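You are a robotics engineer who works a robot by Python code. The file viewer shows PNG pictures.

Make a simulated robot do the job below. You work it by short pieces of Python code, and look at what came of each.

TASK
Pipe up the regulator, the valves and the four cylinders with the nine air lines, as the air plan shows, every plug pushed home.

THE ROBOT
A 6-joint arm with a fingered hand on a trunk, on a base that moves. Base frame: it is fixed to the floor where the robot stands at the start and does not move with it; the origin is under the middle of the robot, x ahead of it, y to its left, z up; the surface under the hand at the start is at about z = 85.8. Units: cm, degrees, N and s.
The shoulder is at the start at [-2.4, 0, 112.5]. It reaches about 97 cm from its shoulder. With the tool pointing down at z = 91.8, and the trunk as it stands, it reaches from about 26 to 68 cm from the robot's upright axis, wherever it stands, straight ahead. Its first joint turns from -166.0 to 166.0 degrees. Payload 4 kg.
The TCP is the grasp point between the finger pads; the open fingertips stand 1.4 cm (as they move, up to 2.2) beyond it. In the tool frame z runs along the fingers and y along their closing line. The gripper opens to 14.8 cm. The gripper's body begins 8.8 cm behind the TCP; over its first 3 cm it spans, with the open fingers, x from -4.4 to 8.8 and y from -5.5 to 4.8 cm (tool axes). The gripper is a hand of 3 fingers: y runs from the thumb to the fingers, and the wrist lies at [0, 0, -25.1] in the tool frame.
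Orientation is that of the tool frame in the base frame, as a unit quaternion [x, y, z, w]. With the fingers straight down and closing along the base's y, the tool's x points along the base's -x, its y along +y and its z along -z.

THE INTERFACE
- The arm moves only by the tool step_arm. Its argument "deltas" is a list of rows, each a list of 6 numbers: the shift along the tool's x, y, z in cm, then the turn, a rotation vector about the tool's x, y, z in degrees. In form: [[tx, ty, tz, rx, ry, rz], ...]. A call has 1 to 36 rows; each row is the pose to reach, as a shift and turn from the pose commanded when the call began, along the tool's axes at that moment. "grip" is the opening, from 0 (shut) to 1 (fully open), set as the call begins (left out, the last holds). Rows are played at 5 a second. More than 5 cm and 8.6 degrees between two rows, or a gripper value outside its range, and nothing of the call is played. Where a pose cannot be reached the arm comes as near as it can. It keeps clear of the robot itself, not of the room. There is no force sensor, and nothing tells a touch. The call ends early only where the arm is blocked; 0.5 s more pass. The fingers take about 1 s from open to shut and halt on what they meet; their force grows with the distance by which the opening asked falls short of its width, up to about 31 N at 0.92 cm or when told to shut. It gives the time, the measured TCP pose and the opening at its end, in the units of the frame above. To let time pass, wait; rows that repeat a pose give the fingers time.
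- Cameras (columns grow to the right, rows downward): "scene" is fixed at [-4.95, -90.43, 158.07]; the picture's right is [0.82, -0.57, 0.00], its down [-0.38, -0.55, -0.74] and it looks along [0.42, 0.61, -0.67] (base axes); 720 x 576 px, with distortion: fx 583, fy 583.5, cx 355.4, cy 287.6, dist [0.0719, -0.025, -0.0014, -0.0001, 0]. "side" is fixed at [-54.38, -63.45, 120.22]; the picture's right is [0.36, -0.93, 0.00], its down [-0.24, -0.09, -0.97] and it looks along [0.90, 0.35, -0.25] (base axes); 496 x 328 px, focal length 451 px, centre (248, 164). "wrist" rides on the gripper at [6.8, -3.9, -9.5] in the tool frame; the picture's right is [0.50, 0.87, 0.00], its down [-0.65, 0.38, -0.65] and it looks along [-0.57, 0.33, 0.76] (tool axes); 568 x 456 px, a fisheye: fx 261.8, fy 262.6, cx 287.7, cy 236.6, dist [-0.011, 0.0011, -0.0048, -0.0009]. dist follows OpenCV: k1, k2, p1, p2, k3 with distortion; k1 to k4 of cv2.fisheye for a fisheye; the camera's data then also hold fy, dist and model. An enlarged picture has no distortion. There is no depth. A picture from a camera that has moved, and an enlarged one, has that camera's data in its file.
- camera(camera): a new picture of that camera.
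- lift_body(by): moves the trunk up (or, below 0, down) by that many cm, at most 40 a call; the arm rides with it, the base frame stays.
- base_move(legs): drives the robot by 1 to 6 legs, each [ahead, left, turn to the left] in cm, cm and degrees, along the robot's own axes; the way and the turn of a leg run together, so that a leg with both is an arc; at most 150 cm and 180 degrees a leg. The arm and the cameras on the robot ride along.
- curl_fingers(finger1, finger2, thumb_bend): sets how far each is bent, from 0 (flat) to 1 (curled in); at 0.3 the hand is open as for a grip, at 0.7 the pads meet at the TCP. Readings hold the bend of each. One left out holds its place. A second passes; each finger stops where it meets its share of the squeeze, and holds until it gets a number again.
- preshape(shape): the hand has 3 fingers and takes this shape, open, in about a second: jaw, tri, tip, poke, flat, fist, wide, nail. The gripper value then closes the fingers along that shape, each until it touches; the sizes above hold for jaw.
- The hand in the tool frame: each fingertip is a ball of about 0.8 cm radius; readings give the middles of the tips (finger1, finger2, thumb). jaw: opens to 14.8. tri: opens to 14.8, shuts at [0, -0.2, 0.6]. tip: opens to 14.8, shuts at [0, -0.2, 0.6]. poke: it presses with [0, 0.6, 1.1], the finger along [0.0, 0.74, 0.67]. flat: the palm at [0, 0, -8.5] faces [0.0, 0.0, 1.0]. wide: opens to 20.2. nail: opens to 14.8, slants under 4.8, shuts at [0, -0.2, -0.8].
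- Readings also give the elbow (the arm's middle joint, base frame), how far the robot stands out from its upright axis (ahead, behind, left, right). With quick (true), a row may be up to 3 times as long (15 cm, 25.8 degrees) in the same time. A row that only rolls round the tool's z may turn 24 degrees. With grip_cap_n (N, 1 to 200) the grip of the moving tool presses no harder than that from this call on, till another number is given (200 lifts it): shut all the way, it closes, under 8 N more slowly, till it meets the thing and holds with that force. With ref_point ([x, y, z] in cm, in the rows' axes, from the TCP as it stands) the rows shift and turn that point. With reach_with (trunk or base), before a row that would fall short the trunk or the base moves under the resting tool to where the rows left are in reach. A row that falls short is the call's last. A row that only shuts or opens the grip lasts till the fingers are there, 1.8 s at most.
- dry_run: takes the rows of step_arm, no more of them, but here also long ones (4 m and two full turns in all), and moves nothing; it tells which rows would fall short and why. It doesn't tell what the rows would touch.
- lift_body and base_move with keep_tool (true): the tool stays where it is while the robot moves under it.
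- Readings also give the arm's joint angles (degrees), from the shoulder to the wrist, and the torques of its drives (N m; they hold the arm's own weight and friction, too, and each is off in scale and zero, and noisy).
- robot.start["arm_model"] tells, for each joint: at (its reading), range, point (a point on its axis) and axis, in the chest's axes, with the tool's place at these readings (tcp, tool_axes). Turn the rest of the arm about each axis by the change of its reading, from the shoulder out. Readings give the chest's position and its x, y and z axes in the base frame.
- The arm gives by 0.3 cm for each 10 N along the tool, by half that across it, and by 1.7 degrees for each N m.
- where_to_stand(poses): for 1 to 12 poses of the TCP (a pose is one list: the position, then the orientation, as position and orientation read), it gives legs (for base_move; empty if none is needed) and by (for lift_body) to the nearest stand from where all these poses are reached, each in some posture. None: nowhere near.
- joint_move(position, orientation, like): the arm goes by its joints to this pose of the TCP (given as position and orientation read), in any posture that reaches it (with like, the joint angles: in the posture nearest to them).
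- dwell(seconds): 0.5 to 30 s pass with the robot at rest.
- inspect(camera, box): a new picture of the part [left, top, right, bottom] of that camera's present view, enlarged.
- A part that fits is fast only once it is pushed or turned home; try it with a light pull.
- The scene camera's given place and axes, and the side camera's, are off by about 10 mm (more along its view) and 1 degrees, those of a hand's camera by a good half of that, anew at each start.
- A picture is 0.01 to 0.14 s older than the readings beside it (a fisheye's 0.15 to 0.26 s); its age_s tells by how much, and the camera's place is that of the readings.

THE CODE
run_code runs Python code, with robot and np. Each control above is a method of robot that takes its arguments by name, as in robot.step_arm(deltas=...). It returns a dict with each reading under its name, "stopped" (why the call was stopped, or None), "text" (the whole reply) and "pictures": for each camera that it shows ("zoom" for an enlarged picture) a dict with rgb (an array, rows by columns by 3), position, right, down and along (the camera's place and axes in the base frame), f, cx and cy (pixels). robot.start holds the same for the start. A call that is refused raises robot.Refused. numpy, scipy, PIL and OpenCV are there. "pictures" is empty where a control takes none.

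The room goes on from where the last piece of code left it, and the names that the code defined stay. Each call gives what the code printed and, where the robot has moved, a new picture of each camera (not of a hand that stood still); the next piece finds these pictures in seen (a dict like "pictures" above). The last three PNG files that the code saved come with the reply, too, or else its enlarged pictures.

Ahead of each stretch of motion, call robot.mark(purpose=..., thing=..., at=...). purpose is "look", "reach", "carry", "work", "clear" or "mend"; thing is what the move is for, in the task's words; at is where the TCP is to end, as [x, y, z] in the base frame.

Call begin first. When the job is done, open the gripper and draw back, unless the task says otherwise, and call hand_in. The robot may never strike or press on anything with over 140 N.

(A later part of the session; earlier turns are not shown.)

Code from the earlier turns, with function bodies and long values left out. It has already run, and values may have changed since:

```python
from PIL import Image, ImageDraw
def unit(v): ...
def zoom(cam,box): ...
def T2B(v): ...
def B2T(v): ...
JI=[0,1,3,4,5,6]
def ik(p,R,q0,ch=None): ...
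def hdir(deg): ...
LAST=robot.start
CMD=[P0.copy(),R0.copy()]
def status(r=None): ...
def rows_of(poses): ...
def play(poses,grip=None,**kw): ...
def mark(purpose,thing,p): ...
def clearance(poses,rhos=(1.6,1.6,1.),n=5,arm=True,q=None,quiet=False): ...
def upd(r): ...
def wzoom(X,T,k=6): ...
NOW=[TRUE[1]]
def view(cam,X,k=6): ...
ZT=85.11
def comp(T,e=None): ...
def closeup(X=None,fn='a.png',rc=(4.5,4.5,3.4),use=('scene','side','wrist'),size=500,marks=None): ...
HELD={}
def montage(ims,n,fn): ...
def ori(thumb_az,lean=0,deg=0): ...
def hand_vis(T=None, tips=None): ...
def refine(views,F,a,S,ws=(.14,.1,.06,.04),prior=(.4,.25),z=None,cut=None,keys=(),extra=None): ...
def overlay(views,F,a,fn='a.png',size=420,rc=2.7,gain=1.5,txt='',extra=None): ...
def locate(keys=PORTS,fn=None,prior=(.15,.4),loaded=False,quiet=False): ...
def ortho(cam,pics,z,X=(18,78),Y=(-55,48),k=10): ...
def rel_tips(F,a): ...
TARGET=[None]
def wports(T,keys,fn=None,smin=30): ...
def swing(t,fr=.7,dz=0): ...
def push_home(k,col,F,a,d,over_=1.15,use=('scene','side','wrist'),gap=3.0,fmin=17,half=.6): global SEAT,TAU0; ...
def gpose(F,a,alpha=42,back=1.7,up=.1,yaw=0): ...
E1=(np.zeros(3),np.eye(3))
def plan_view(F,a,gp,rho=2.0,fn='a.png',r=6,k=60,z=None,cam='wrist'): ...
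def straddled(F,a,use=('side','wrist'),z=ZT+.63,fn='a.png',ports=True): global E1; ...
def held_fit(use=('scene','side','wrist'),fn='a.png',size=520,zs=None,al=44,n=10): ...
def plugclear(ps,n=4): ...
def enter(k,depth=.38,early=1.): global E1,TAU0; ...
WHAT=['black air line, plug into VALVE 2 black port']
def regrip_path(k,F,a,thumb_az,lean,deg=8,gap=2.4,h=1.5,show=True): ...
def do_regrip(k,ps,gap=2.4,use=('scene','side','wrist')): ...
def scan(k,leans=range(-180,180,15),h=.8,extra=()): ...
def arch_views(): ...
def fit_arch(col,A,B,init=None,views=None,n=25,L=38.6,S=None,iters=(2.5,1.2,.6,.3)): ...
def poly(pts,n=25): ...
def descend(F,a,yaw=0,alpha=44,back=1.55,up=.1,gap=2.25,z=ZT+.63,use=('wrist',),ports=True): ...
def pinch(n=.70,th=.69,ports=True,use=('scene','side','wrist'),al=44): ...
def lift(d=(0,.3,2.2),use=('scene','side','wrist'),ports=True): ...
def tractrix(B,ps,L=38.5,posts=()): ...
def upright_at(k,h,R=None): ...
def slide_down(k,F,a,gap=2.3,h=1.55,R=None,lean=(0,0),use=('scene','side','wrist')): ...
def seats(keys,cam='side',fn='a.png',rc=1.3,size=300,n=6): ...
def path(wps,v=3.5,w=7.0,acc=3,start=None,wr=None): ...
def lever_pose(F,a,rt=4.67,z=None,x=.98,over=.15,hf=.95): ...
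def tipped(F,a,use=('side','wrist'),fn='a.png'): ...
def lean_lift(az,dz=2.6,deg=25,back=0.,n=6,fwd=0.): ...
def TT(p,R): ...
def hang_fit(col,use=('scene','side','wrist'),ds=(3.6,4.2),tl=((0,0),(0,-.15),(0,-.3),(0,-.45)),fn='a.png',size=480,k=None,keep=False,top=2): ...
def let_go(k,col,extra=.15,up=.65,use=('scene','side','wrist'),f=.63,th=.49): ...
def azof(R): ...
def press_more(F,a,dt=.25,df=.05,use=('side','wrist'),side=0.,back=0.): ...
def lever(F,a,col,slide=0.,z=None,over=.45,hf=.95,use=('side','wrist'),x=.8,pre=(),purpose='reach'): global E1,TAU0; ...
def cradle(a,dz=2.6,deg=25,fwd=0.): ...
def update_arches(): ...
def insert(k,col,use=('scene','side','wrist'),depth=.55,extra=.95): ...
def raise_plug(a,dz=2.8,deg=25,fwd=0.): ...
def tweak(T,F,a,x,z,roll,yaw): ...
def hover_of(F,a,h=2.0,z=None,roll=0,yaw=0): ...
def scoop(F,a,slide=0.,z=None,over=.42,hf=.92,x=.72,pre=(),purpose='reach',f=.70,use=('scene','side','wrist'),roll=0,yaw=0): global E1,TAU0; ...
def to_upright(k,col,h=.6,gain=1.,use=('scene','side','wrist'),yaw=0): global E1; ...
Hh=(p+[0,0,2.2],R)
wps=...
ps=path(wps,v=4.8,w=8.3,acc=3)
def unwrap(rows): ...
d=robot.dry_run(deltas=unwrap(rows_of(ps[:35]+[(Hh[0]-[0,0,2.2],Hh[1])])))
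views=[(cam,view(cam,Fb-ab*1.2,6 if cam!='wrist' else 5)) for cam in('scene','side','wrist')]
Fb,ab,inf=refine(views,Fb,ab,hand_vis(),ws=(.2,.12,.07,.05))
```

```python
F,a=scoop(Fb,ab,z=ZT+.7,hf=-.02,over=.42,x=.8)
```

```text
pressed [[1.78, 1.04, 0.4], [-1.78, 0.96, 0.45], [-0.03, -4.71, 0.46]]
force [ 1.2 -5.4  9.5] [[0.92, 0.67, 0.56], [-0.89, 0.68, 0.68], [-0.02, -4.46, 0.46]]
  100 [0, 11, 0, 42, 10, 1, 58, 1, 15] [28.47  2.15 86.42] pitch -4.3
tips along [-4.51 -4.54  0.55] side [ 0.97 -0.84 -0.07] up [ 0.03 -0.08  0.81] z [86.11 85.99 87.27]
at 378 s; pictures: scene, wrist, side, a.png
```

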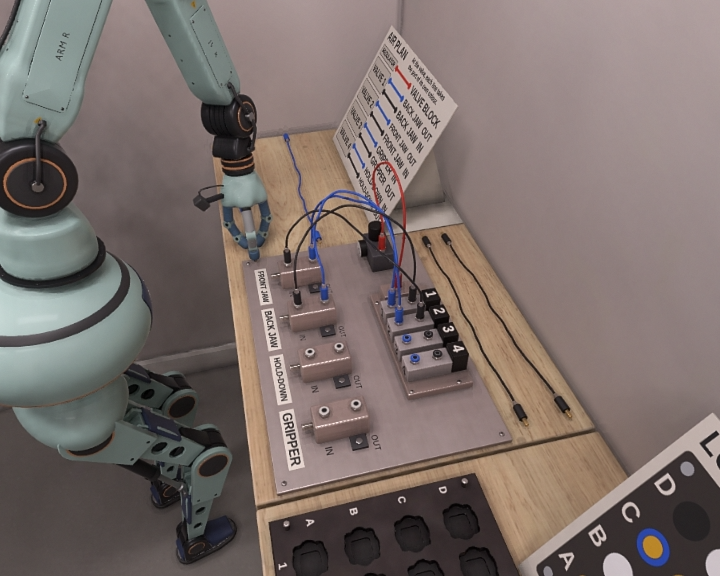

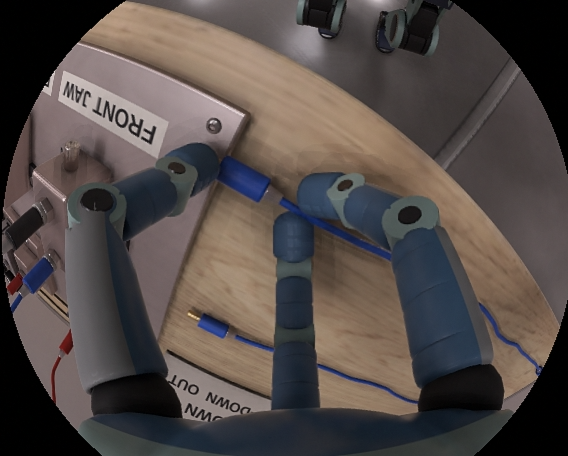

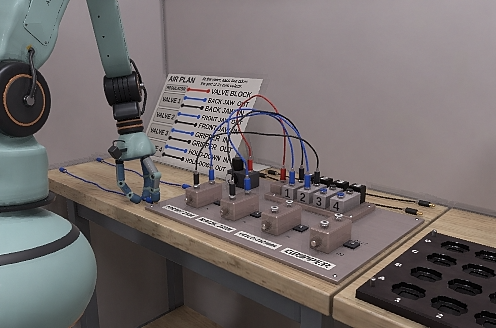

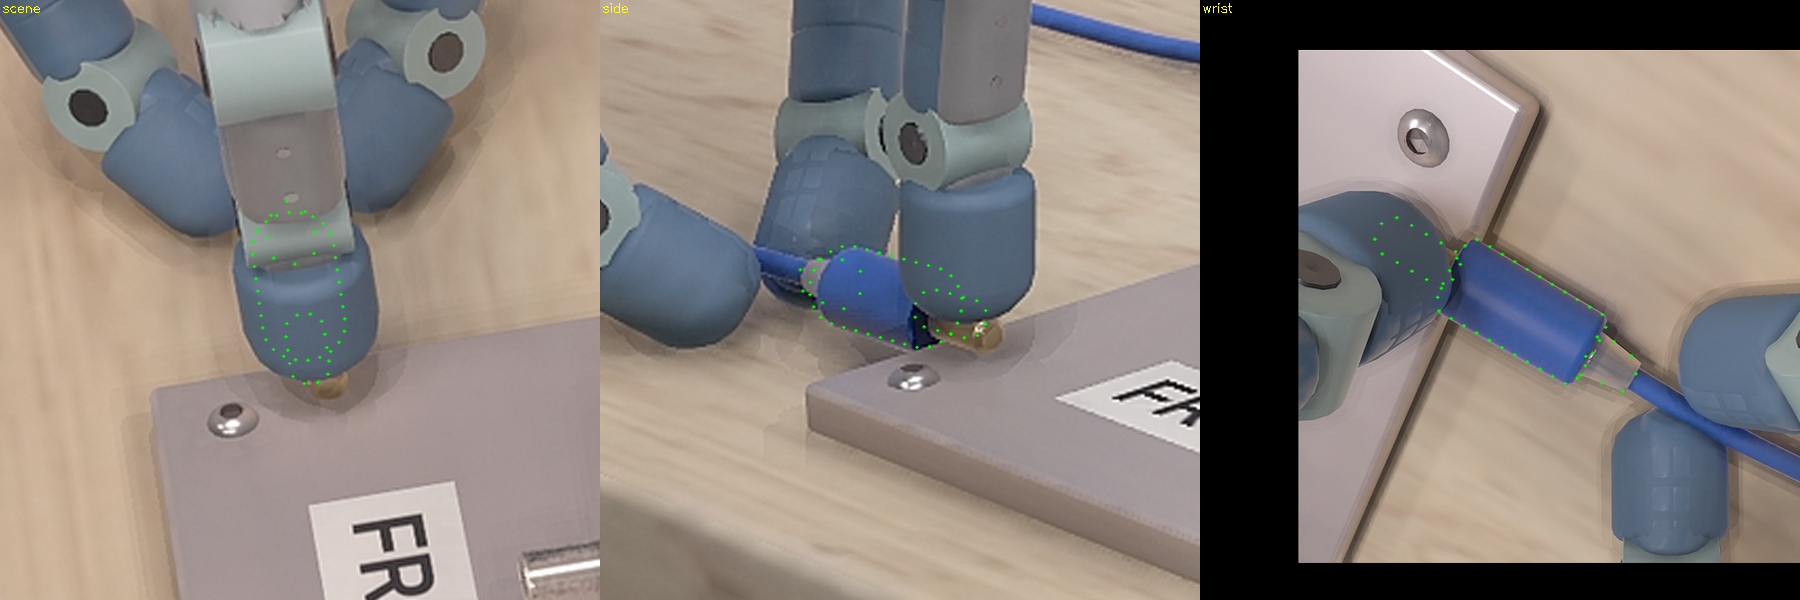

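```python
clearance(lean_lift(-90,3.3,20),(.9,.9,4.6),n=3); raise_plug(hdir(-90),dz=3.3,deg=20)
```

```text
6 rows; clear: [(0.12, 'table', 'f1_0', 0), (0.48, 'board', 'f2_0', 0), (5.59, 'FJ', 'f2_6', 0)]
   ik err 0.00 qmin [-12.  21.   0. 130. -40.  22. -39.] qmax [ -1.  24.   0. 137. -30.  46. -21.] max step 6.0 end [-12.  24.   0. 130. -40.  46. -21.]
[[0.9, 0.69, 0.68], [-0.99, 0.72, 0.67], [-0.08, -4.68, 0.6]] [-12.2, 23.5, 0.0, 130.9, -40.7, 45.0, -20.6]
at 380 s; pictures: scene, wrist, side, a.png
```

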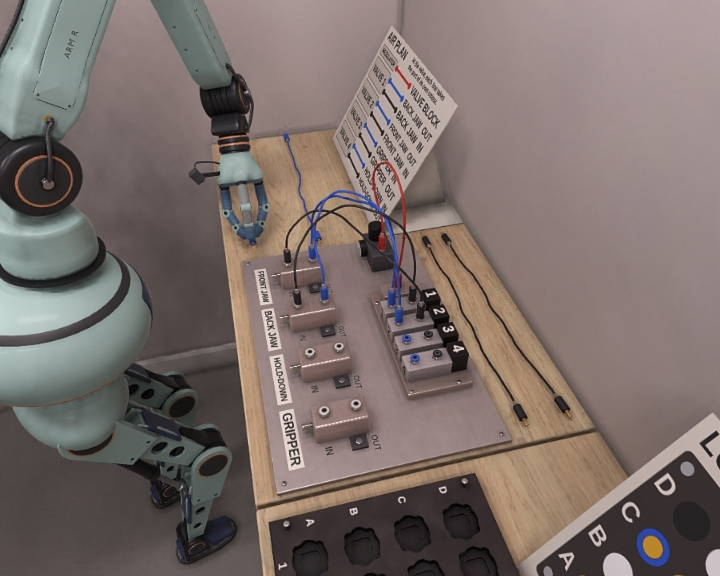

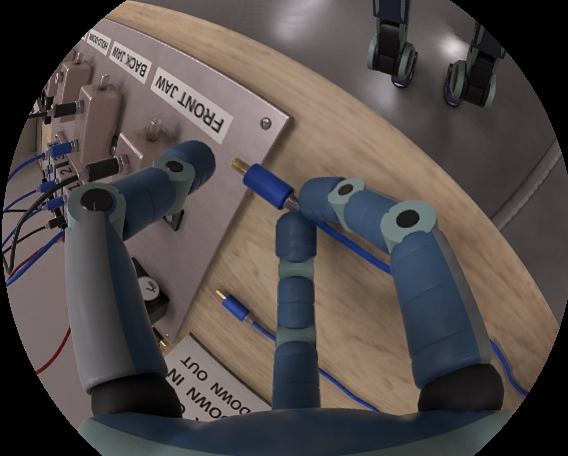

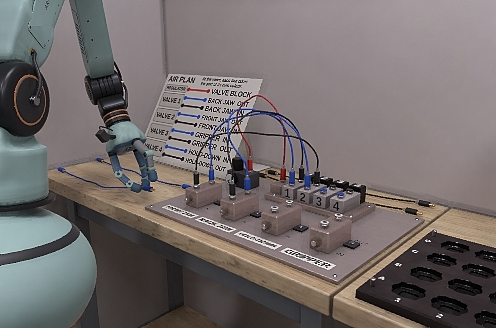

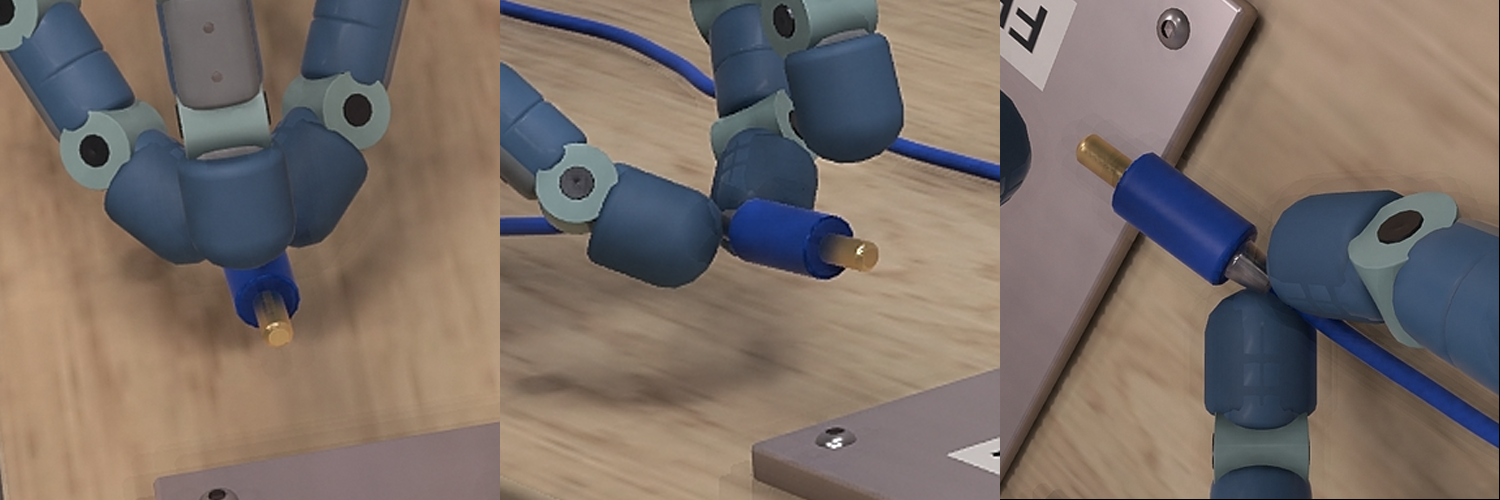

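```python
r=upd(robot.curl_fingers(thumb_bend=.705)); print(LAST['fingertips']); NOW[0]=(CMD[0]+E1[0],E1[1]@CMD[1])
F,a=hang_fit('b',ds=(3.2,3.7),tl=((0,-.2),(0,-.45),(0,-.7),(0,-1.)),size=500); print('boot end',(HELD['F']-HELD['a']*3.18).round(2))
```

```text
[[0.81, 0.5, 0.61], [-0.49, 0.78, 0.65], [0.04, -0.62, 0.48]]
  61 [42, 23, 0, 31, 20, 0, 23, 10, 0] tip [28.72  2.41 87.67] axis [-0.011 -0.97  -0.243] F [-0.18 -1.31  3.09] [ 0.01 -0.69  0.72]
  58 [48, 9, 2, 55, 22, 4, 24, 0, 0] tip [28.73  1.82 86.74] axis [-0.001 -0.89  -0.456] F [-0.18 -1.52  4.02] [ 0.   -0.51  0.86]
boot end [-0.21  0.9   0.8 ]
at 381 s; pictures: scene, wrist, side, a.png
```

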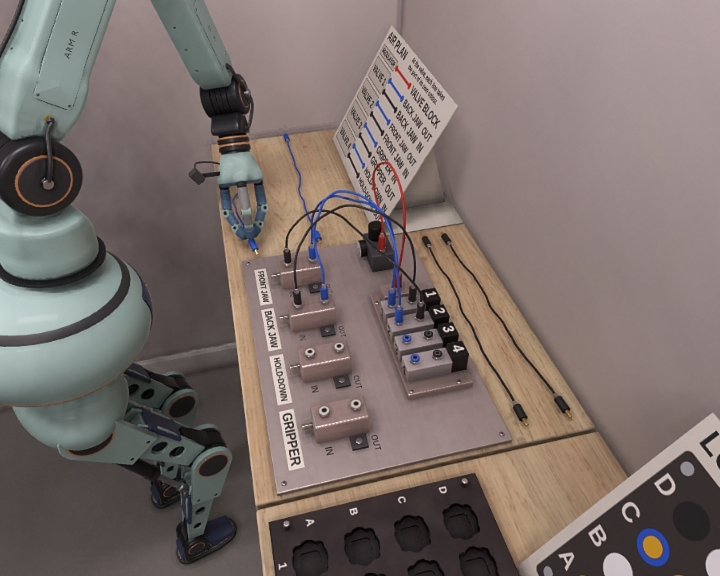

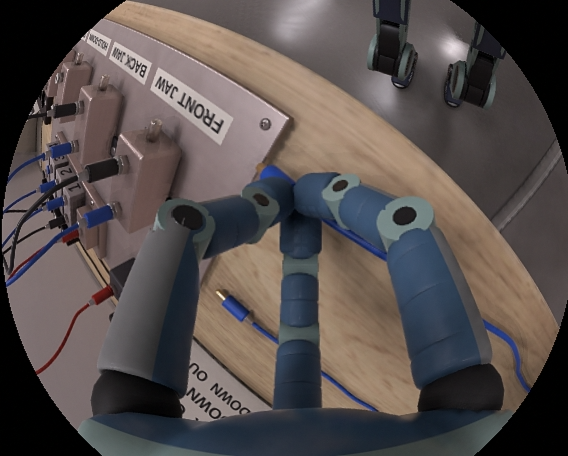

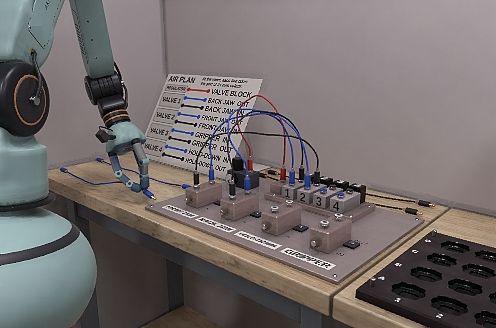

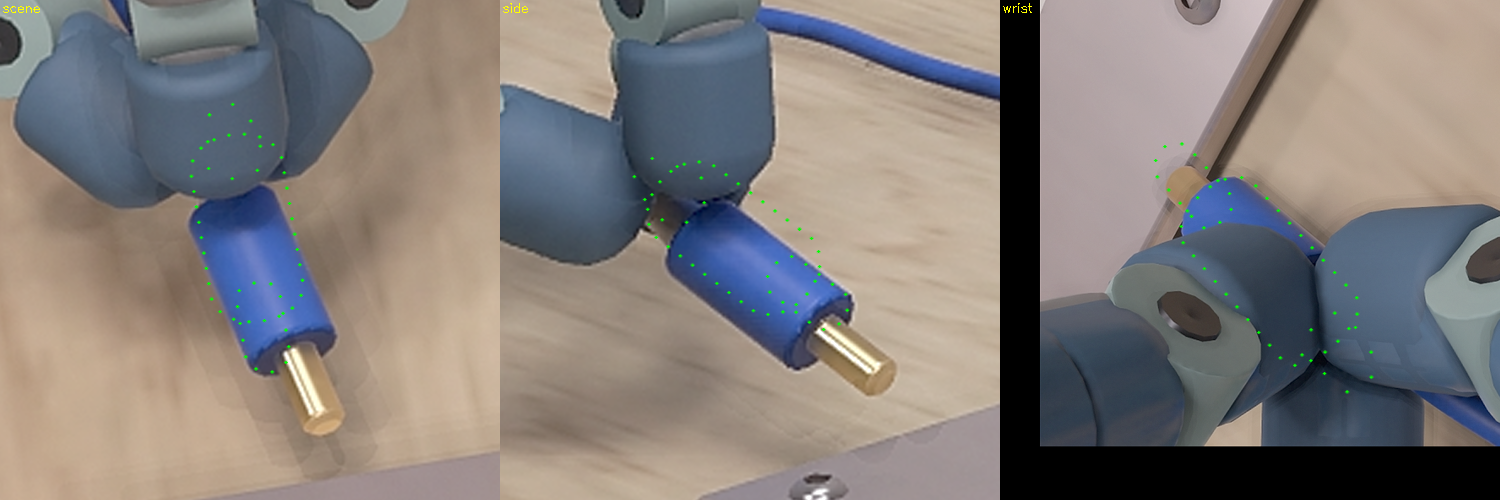

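```python
HELD.update(F=np.array([-.6,-1.3,4.1]),a=unit(np.array([-.15,-.5,.86])))
F,a=hang_fit('b',keep=True,size=500); print('boot end',(HELD['F']-HELD['a']*3.18).round(2))
X=NOW[0][0]+NOW[0][1]@np.array([0,1.5,0.6]); closeup(X,fn='b.png',rc=(6,6,4),size=600)
p=zoom('side',[100,150,190,210]); Image.fromarray(p['rgb']).resize((1350,900),Image.BICUBIC).save('c.png')
```

```text
137 [62, 29, 2, 60, 28, 7, 7, 4, 0] tip [29.22  2.11 86.59] axis [ 0.212 -0.861 -0.462] F [-0.41 -1.24  4.01] [-0.21 -0.49  0.85]
  122 [62, 29, 2, 60, 29, 6, 7, 3, 0] tip [29.22  2.14 86.55] axis [ 0.216 -0.85  -0.48 ] F [-0.41 -1.22  4.01] [-0.22 -0.47  0.86]
boot end [0.27 0.31 1.31]
at 381 s; pictures: a.png, b.png, c.png
```

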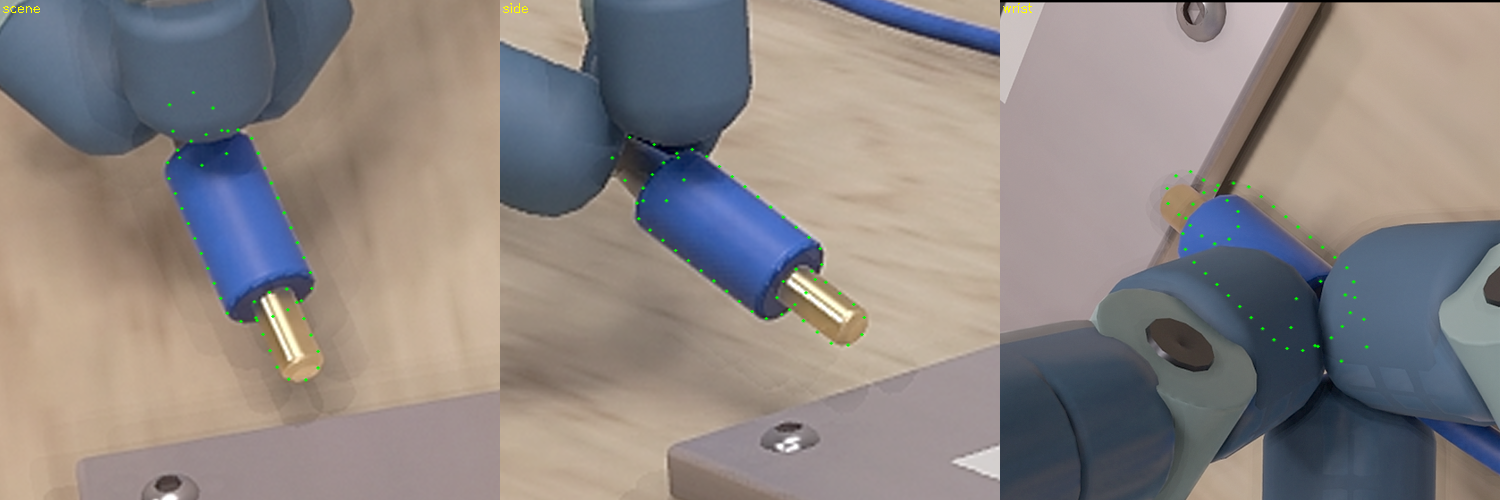

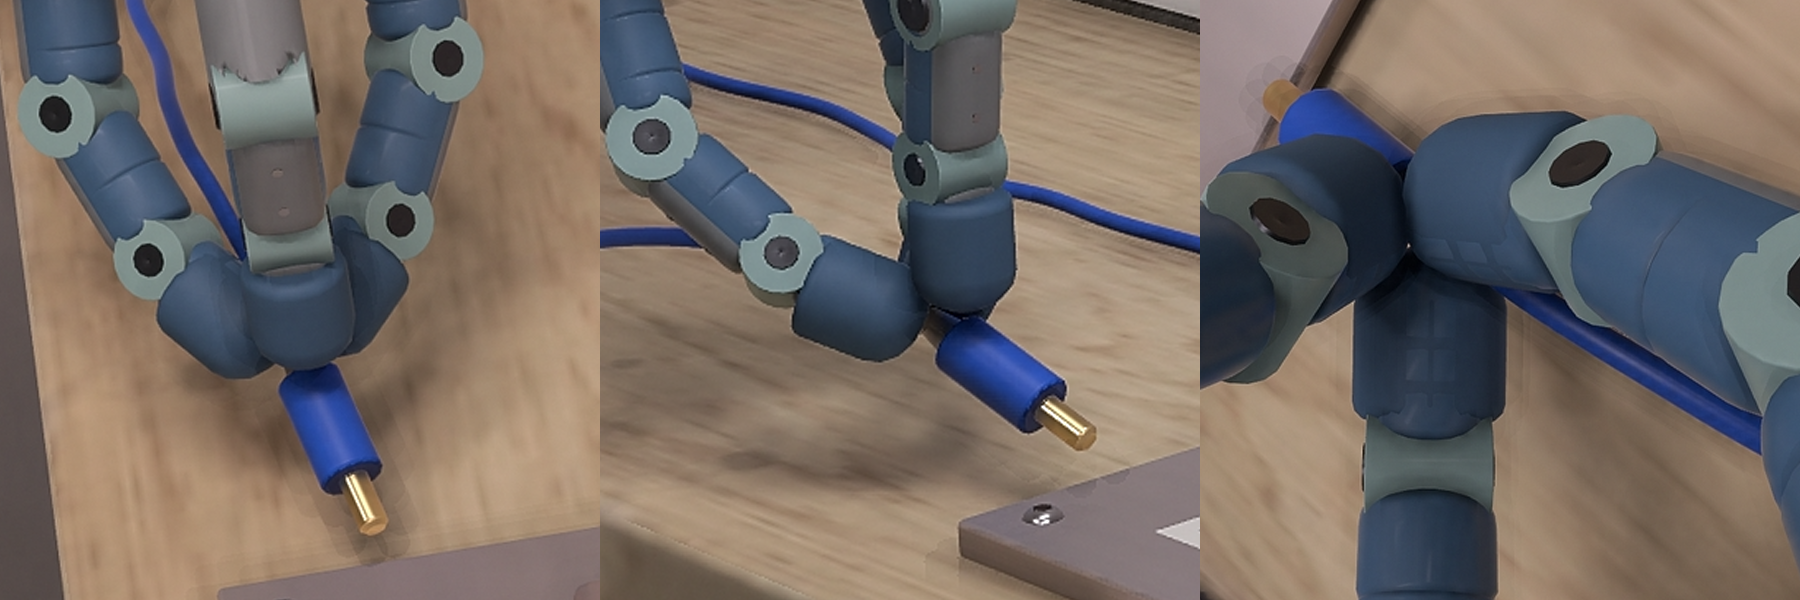

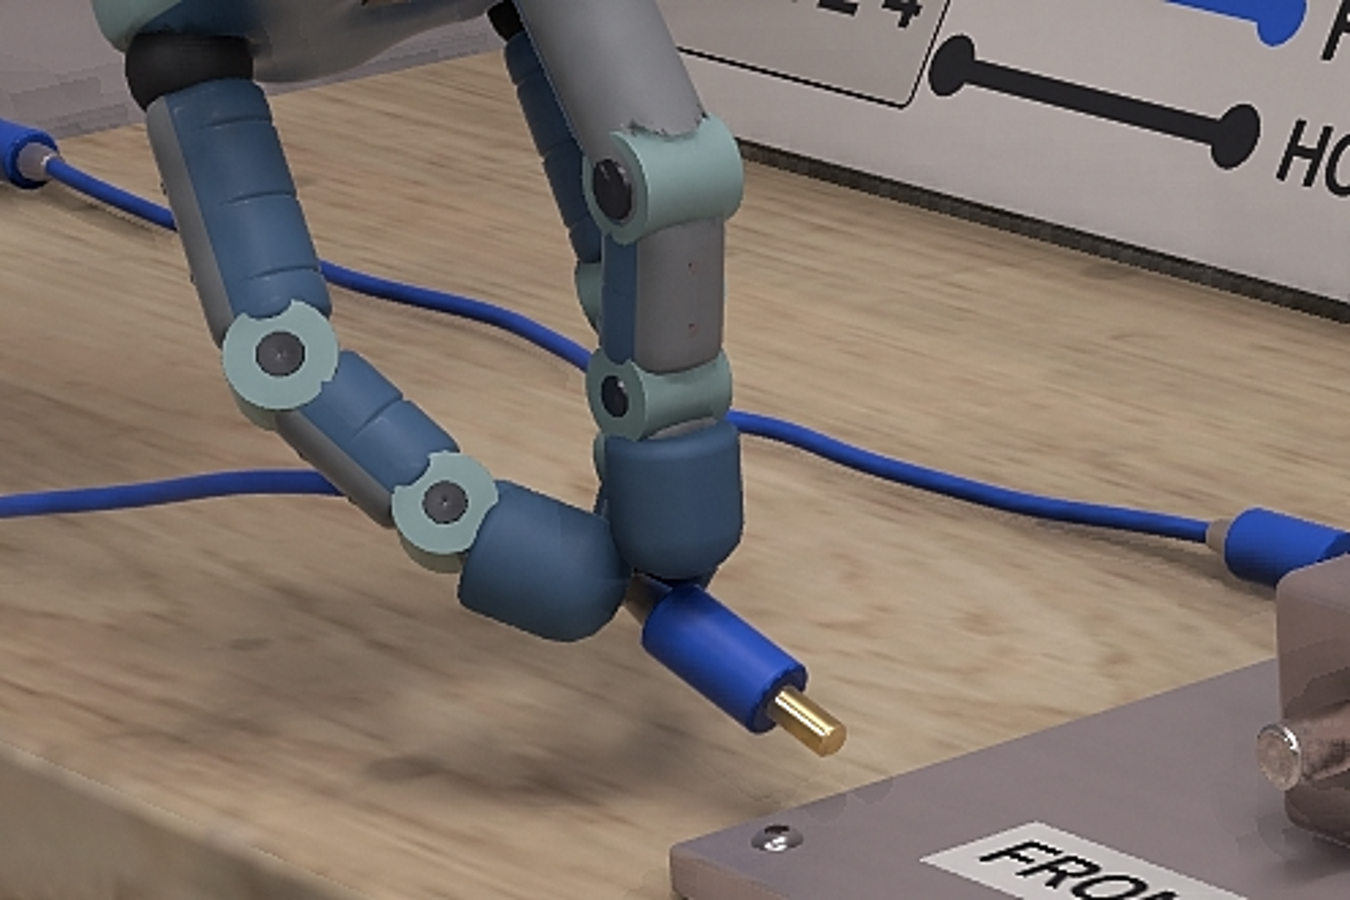

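```python
g=(CMD[0]+T2B([0,-2.0,2.2]),CMD[1].copy()); ps=path([g],v=1.0,acc=2); mark('carry',WHAT[0],g[0])
r=play(ps+[g]*2,grip=0,grip_cap_n=7.5); status(); locate(quiet=True)
F,a=hang_fit('b',ds=(3.7,4.2),tl=((0,-.3),(-.2,-.55),(0,-.6),(0,-.9)),size=500); print('boot end',(HELD['F']-HELD['a']*3.18).round(2))
X=NOW[0][0]+NOW[0][1]@np.array([0,1.5,0.6]); closeup(X,fn='b.png',rc=(6,6,4),size=600)
```

```text
t 382.9 stopped None TCP(table) [28.51  4.23 91.9 ] err [-0.15 -0.08 -0.1 ] [ 0.22 -0.35  0.28] gap 0.0 bend [0.7, 0.7, 0.7]
   tips [[0.81, 0.21, 0.63], [-0.55, 0.41, 0.61], [0.04, -0.4, 0.61]] q [-9.5, 19.0, 0.0, 132.8, -40.5, 46.1, -24.3] tau [-1.14, -13.46, -0.24, -1.7, -0.22, 0.61, 0.02]
  86 [60, 23, 0, 57, 26, 1, 31, 21, 0] tip [28.83  0.18 88.85] axis [ 0.072 -0.873 -0.482] F [-0.22 -1.25  3.77] [-0.07 -0.49  0.87]
  77 [61, 12, 0, 59, 24, 2, 24, 4, 0] tip [28.69  0.01 88.91] axis [-0.009 -0.911 -0.413] F [-0.17 -1.34  3.86] [ 0.01 -0.56  0.83]
boot end [0.02 0.3  1.  ]
at 383 s; pictures: scene, wrist, side, a.png, b.png
```

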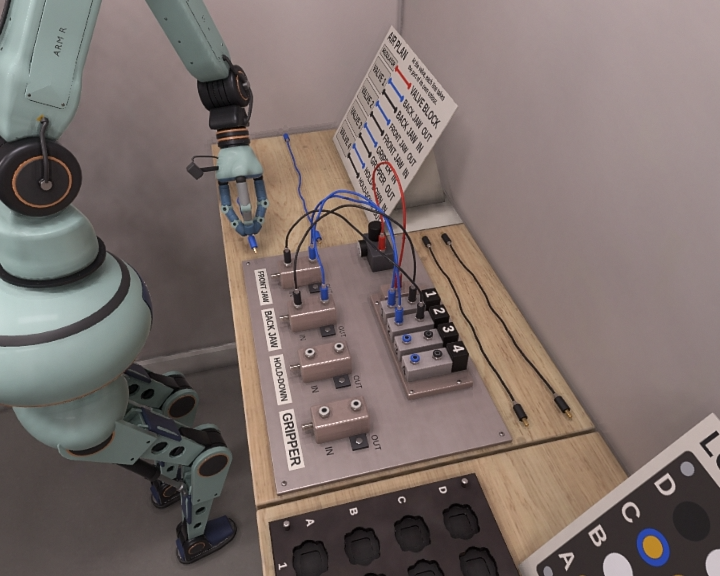

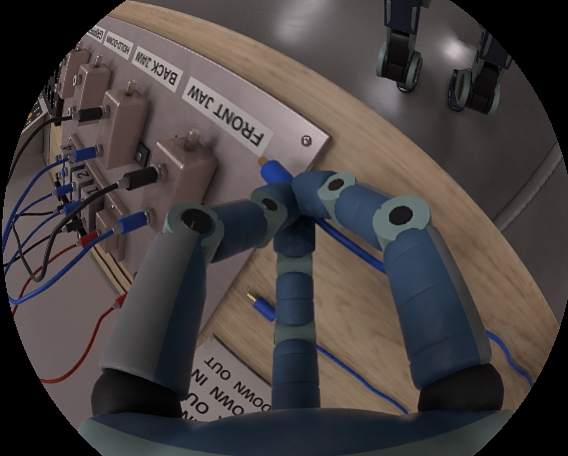

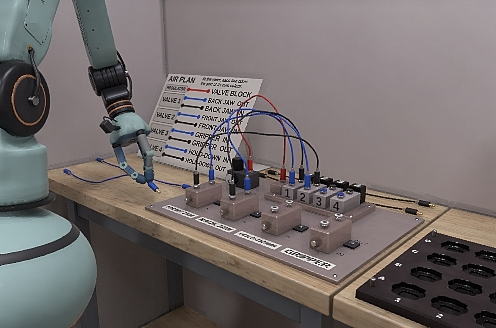

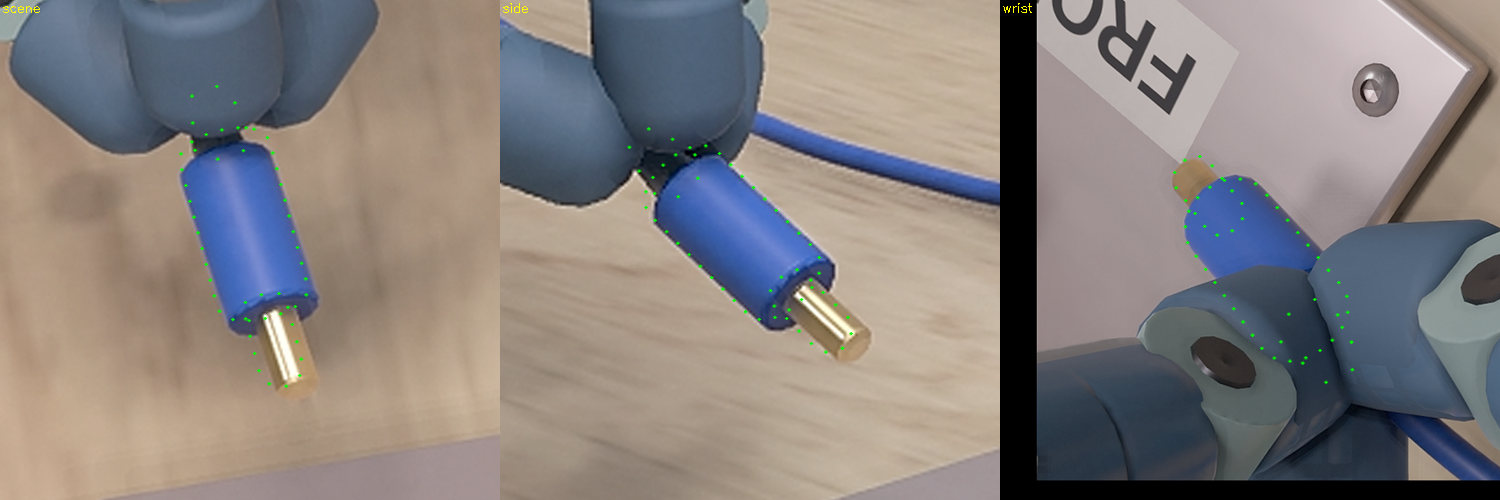

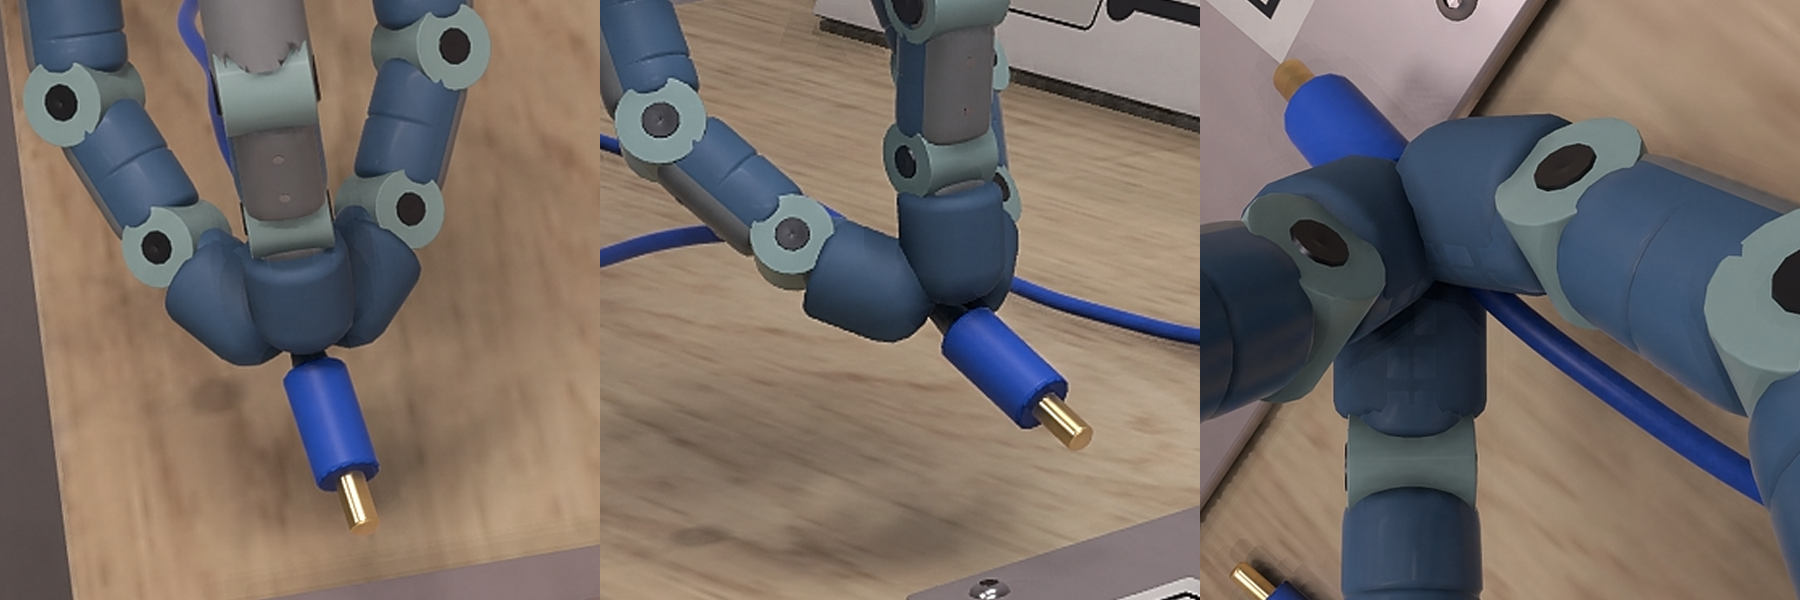

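```python
HELD.update(F=np.array([-.15,-1.25,3.95]),a=unit(np.array([-.05,-.5,.865]))); k='GRI'; q=np.array([72,40,0,80,20,60,-140.])
for az in(-90,-100,-110,-125):
    T_=upright_at(k,-1.2,ori(az)); b,q_=clearance([T_],(.8,.8,.8),quiet=True,q=q); print(az,q_[JI].round(0),round(ik(*T_,q)[1],2),sorted([(v[0],kk,v[1]) for kk,v in b.items()])[:3])
H=comp(upright_at(k,1.1,ori(-100)),E1)
wps=[TT((28,-3,93.5),ori(-90,90,28)),TT((27.6,-15,94),ori(-92,90,16)),TT((27.6,-28,94.8),ori(-96,-96,5)),TT((29.5,-37.5,97),ori(-100,-100,22)),H]
ps=path(wps,v=3.0,w=6.5,acc=4); b,q=clearance(ps,(.9,.9,.9),n=7); plugclear(ps,5); print(tractrix((28,42),ps)); print(robot.dry_run(deltas=rows_of(ps))['text'][:200])
```

```text
-90 [  76.   53.   65.   21.   88. -153.] 0.0 [(2.36, 'portGRI', 'f2_0'), (3.17, 'GR', 'f2_0'), (4.02, 'portGRO', 'f1_0')]
-100 [  78.   51.   70.   25.   84. -147.] 0.0 [(2.36, 'portGRI', 'f2_0'), (3.17, 'GR', 'f2_0'), (4.05, 'portGRO', 'f1_1')]
-110 [  79.   49.   75.   29.   80. -141.] 0.0 [(2.36, 'portGRI', 'f2_0'), (3.17, 'GR', 'f2_0'), (4.11, 'portGRO', 'f1_0')]
-125 [  81.   45.   83.   35.   72. -133.] 0.0 [(2.36, 'portGRI', 'f2_0'), (3.17, 'GR', 'f2_0'), (4.22, 'portGRO', 'f1_0')]
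21 rows; clear: [(2.35, 'cordV2k', 'f1_8', 6), (2.38, 'cordV1k', 'f1_8', 9), (2.52, 'plugFJI', 'f1_7', 6), (2.97, 'plugBJI', 'f1_5', 9), (3.35, 'FJ', 'f1_4', 5), (3.63, 'portFJI', 'f1_4', 5), (3.98, 'BJ', 'f1_2', 8)]
   ik err 0.00 qmin [  -9.    7.    0.   69.  -45.   23. -151.] qmax [ 79.  50.   0. 143.  24.  87. -25.] max step 22.0 end [  78.   50.    0.   69.   24.   87. -145.]
   plug: [(1.09, 'portGRI'), (1.91, 'GR'), (3.05, 'board'), (3.75, 'table'), (3.82, 'FJ')]
[28.5 -6.5]
every row is in reach
fingertips at the last pose, as now bent (base frame): [[16.8, -49.6, 96.8], [18.1, -50.2, 96.8], [17.3, -50.4, 96.5]]
at 383 s; pictures: scene, wrist, side
```

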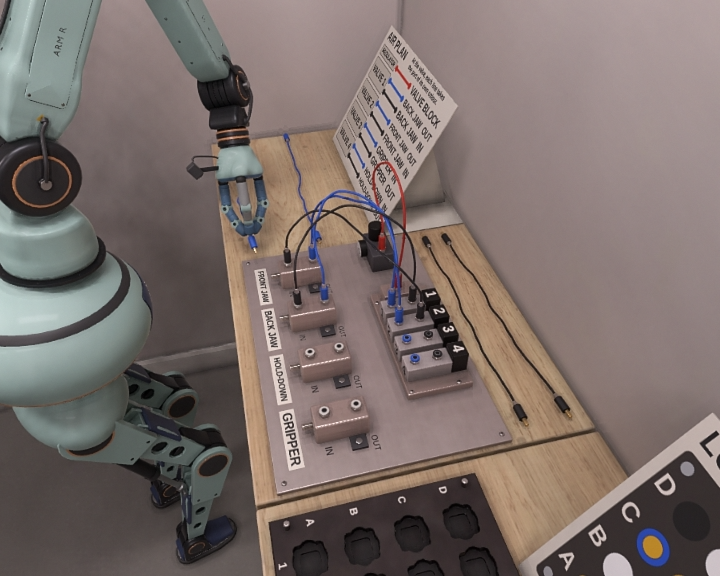

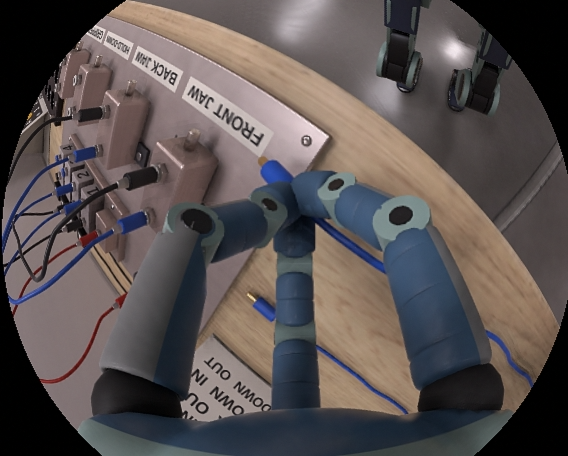

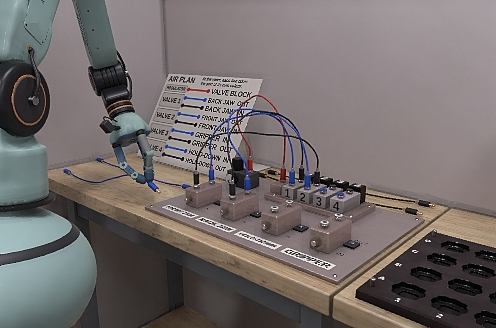

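```python
wps=[TT((28.1,-3,93.5),ori(-90,90,28)),TT((27.7,-15,94),ori(-92,90,19)),TT((27.6,-28,94.6),ori(-95,90,8)),TT((29,-37.5,96.6),ori(-99,-100,7)),H]
ps=path(wps,v=3.0,w=6.5,acc=4); b,q=clearance(ps,(.9,.9,.9),n=4); plugclear(ps,4)
WHAT[0]='first plug of a blue line, into GRIPPER IN'; mark('carry',WHAT[0],H[0])
r=play(ps+[H]*3); status(); TARGET[0]=k; locate()
F,a=hang_fit('b',k=k,ds=(3.7,4.2),tl=((0,-.3),(0,-.55),(0,-.8)))
```

```text
22 rows; clear: [(2.15, 'cordV1k', 'f1_8', 9), (2.3, 'cordV2k', 'f1_8', 6), (2.52, 'plugFJI', 'f1_7', 6), (2.75, 'plugBJI', 'f1_6', 9)]
   ik err 0.00 qmin [  -9.    8.    0.   69.  -45.   22. -147.] qmax [ 78.  50.   0. 143.  24.  87. -25.] max step 15.0 end [  78.   50.    0.   69.   24.   87. -145.]
   plug: [(1.05, 'portGRI'), (1.81, 'GR'), (3.05, 'board'), (3.75, 'table')]
t 388.1 stopped None TCP(table) [ 34.16 -40.78  97.08] err [-0.1   0.01 -0.1 ] [ 0.01 -0.28  0.28] gap 0.0 bend [0.7, 0.71, 0.7]
   tips [[0.75, 0.16, 0.59], [-0.43, 0.39, 0.62], [0.01, -0.32, 0.51]] q [77.7, 49.8, 0.0, 68.7, 24.5, 86.2, -145.7] tau [2.29, -24.02, 0.15, -4.43, 0.26, 0.4, -0.08]
   target hole 0.70 [287.6 302.8] [287.4 302.4]
located by 4 ports: true-cmd [ 0.07  0.22 -0.05] [ 0.08 -0.12  0.39] res 0.7
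  31 [0, 0, 0, 17, 12, 0, 4, 19, 0] tip [-0.15 -0.11 -0.05] axis [-0.261 -0.116 -0.958] F [-0.25 -1.95  4.76] [ 0.19 -0.62  0.76]
  29 [0, 0, 0, 32, 6, 0, 4, 4, 0] tip [-0.66 -0.43  1.41] axis [-0.622 -0.364 -0.693] F [-0.11 -1.42  3.76] [ 0.52 -0.76  0.4 ]
at 388 s; pictures: scene, wrist, side, a.png
```

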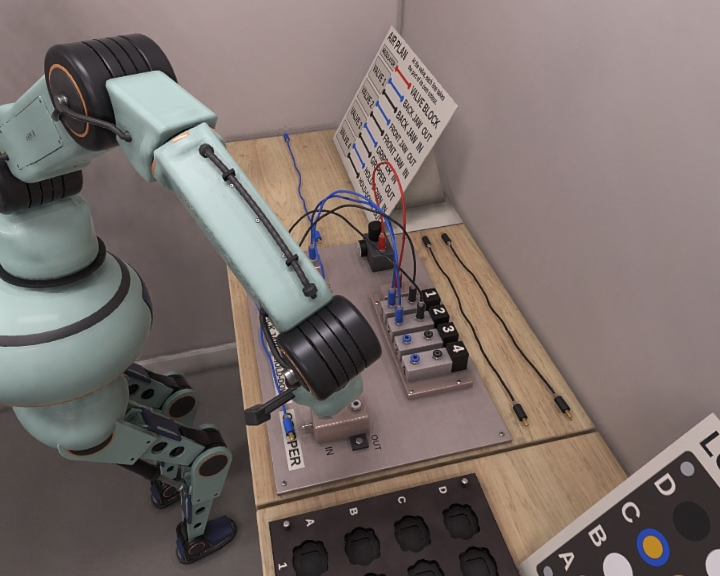

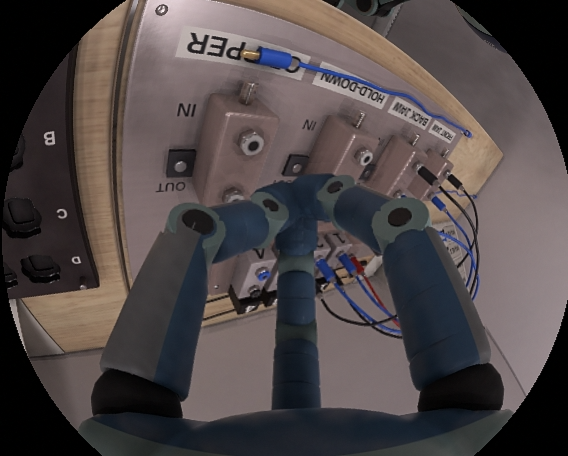

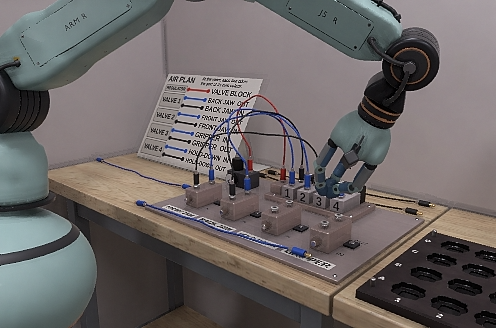

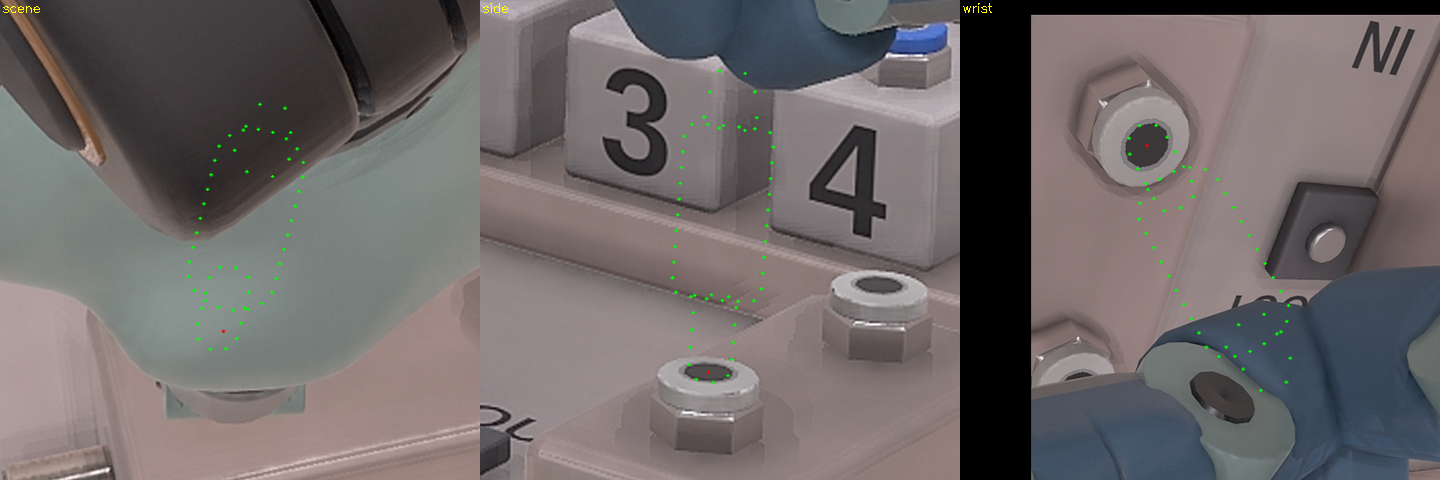

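```python
p=zoom('side',[120,180,220,240]); a1=Image.fromarray(p['rgb']).resize((880,528),Image.BICUBIC)
p=zoom('side',[250,215,350,275]); a2=Image.fromarray(p['rgb']).resize((880,528),Image.BICUBIC); montage([np.array(a1),np.array(a2)],2,'a.png')
p=wzoom(T2B([29,-38,86.5]),NOW[0],1.6); Image.fromarray(ortho('wrist',[p],86.5,X=(22,40),Y=(-48,-24),k=45)).save('b.png')
closeup(T2B([26.6,2.5,86]),fn='c.png',use=('side','wrist'),rc=(4,4,5),size=700)
```

```text
at 388 s; pictures: a.png, b.png, c.png
```

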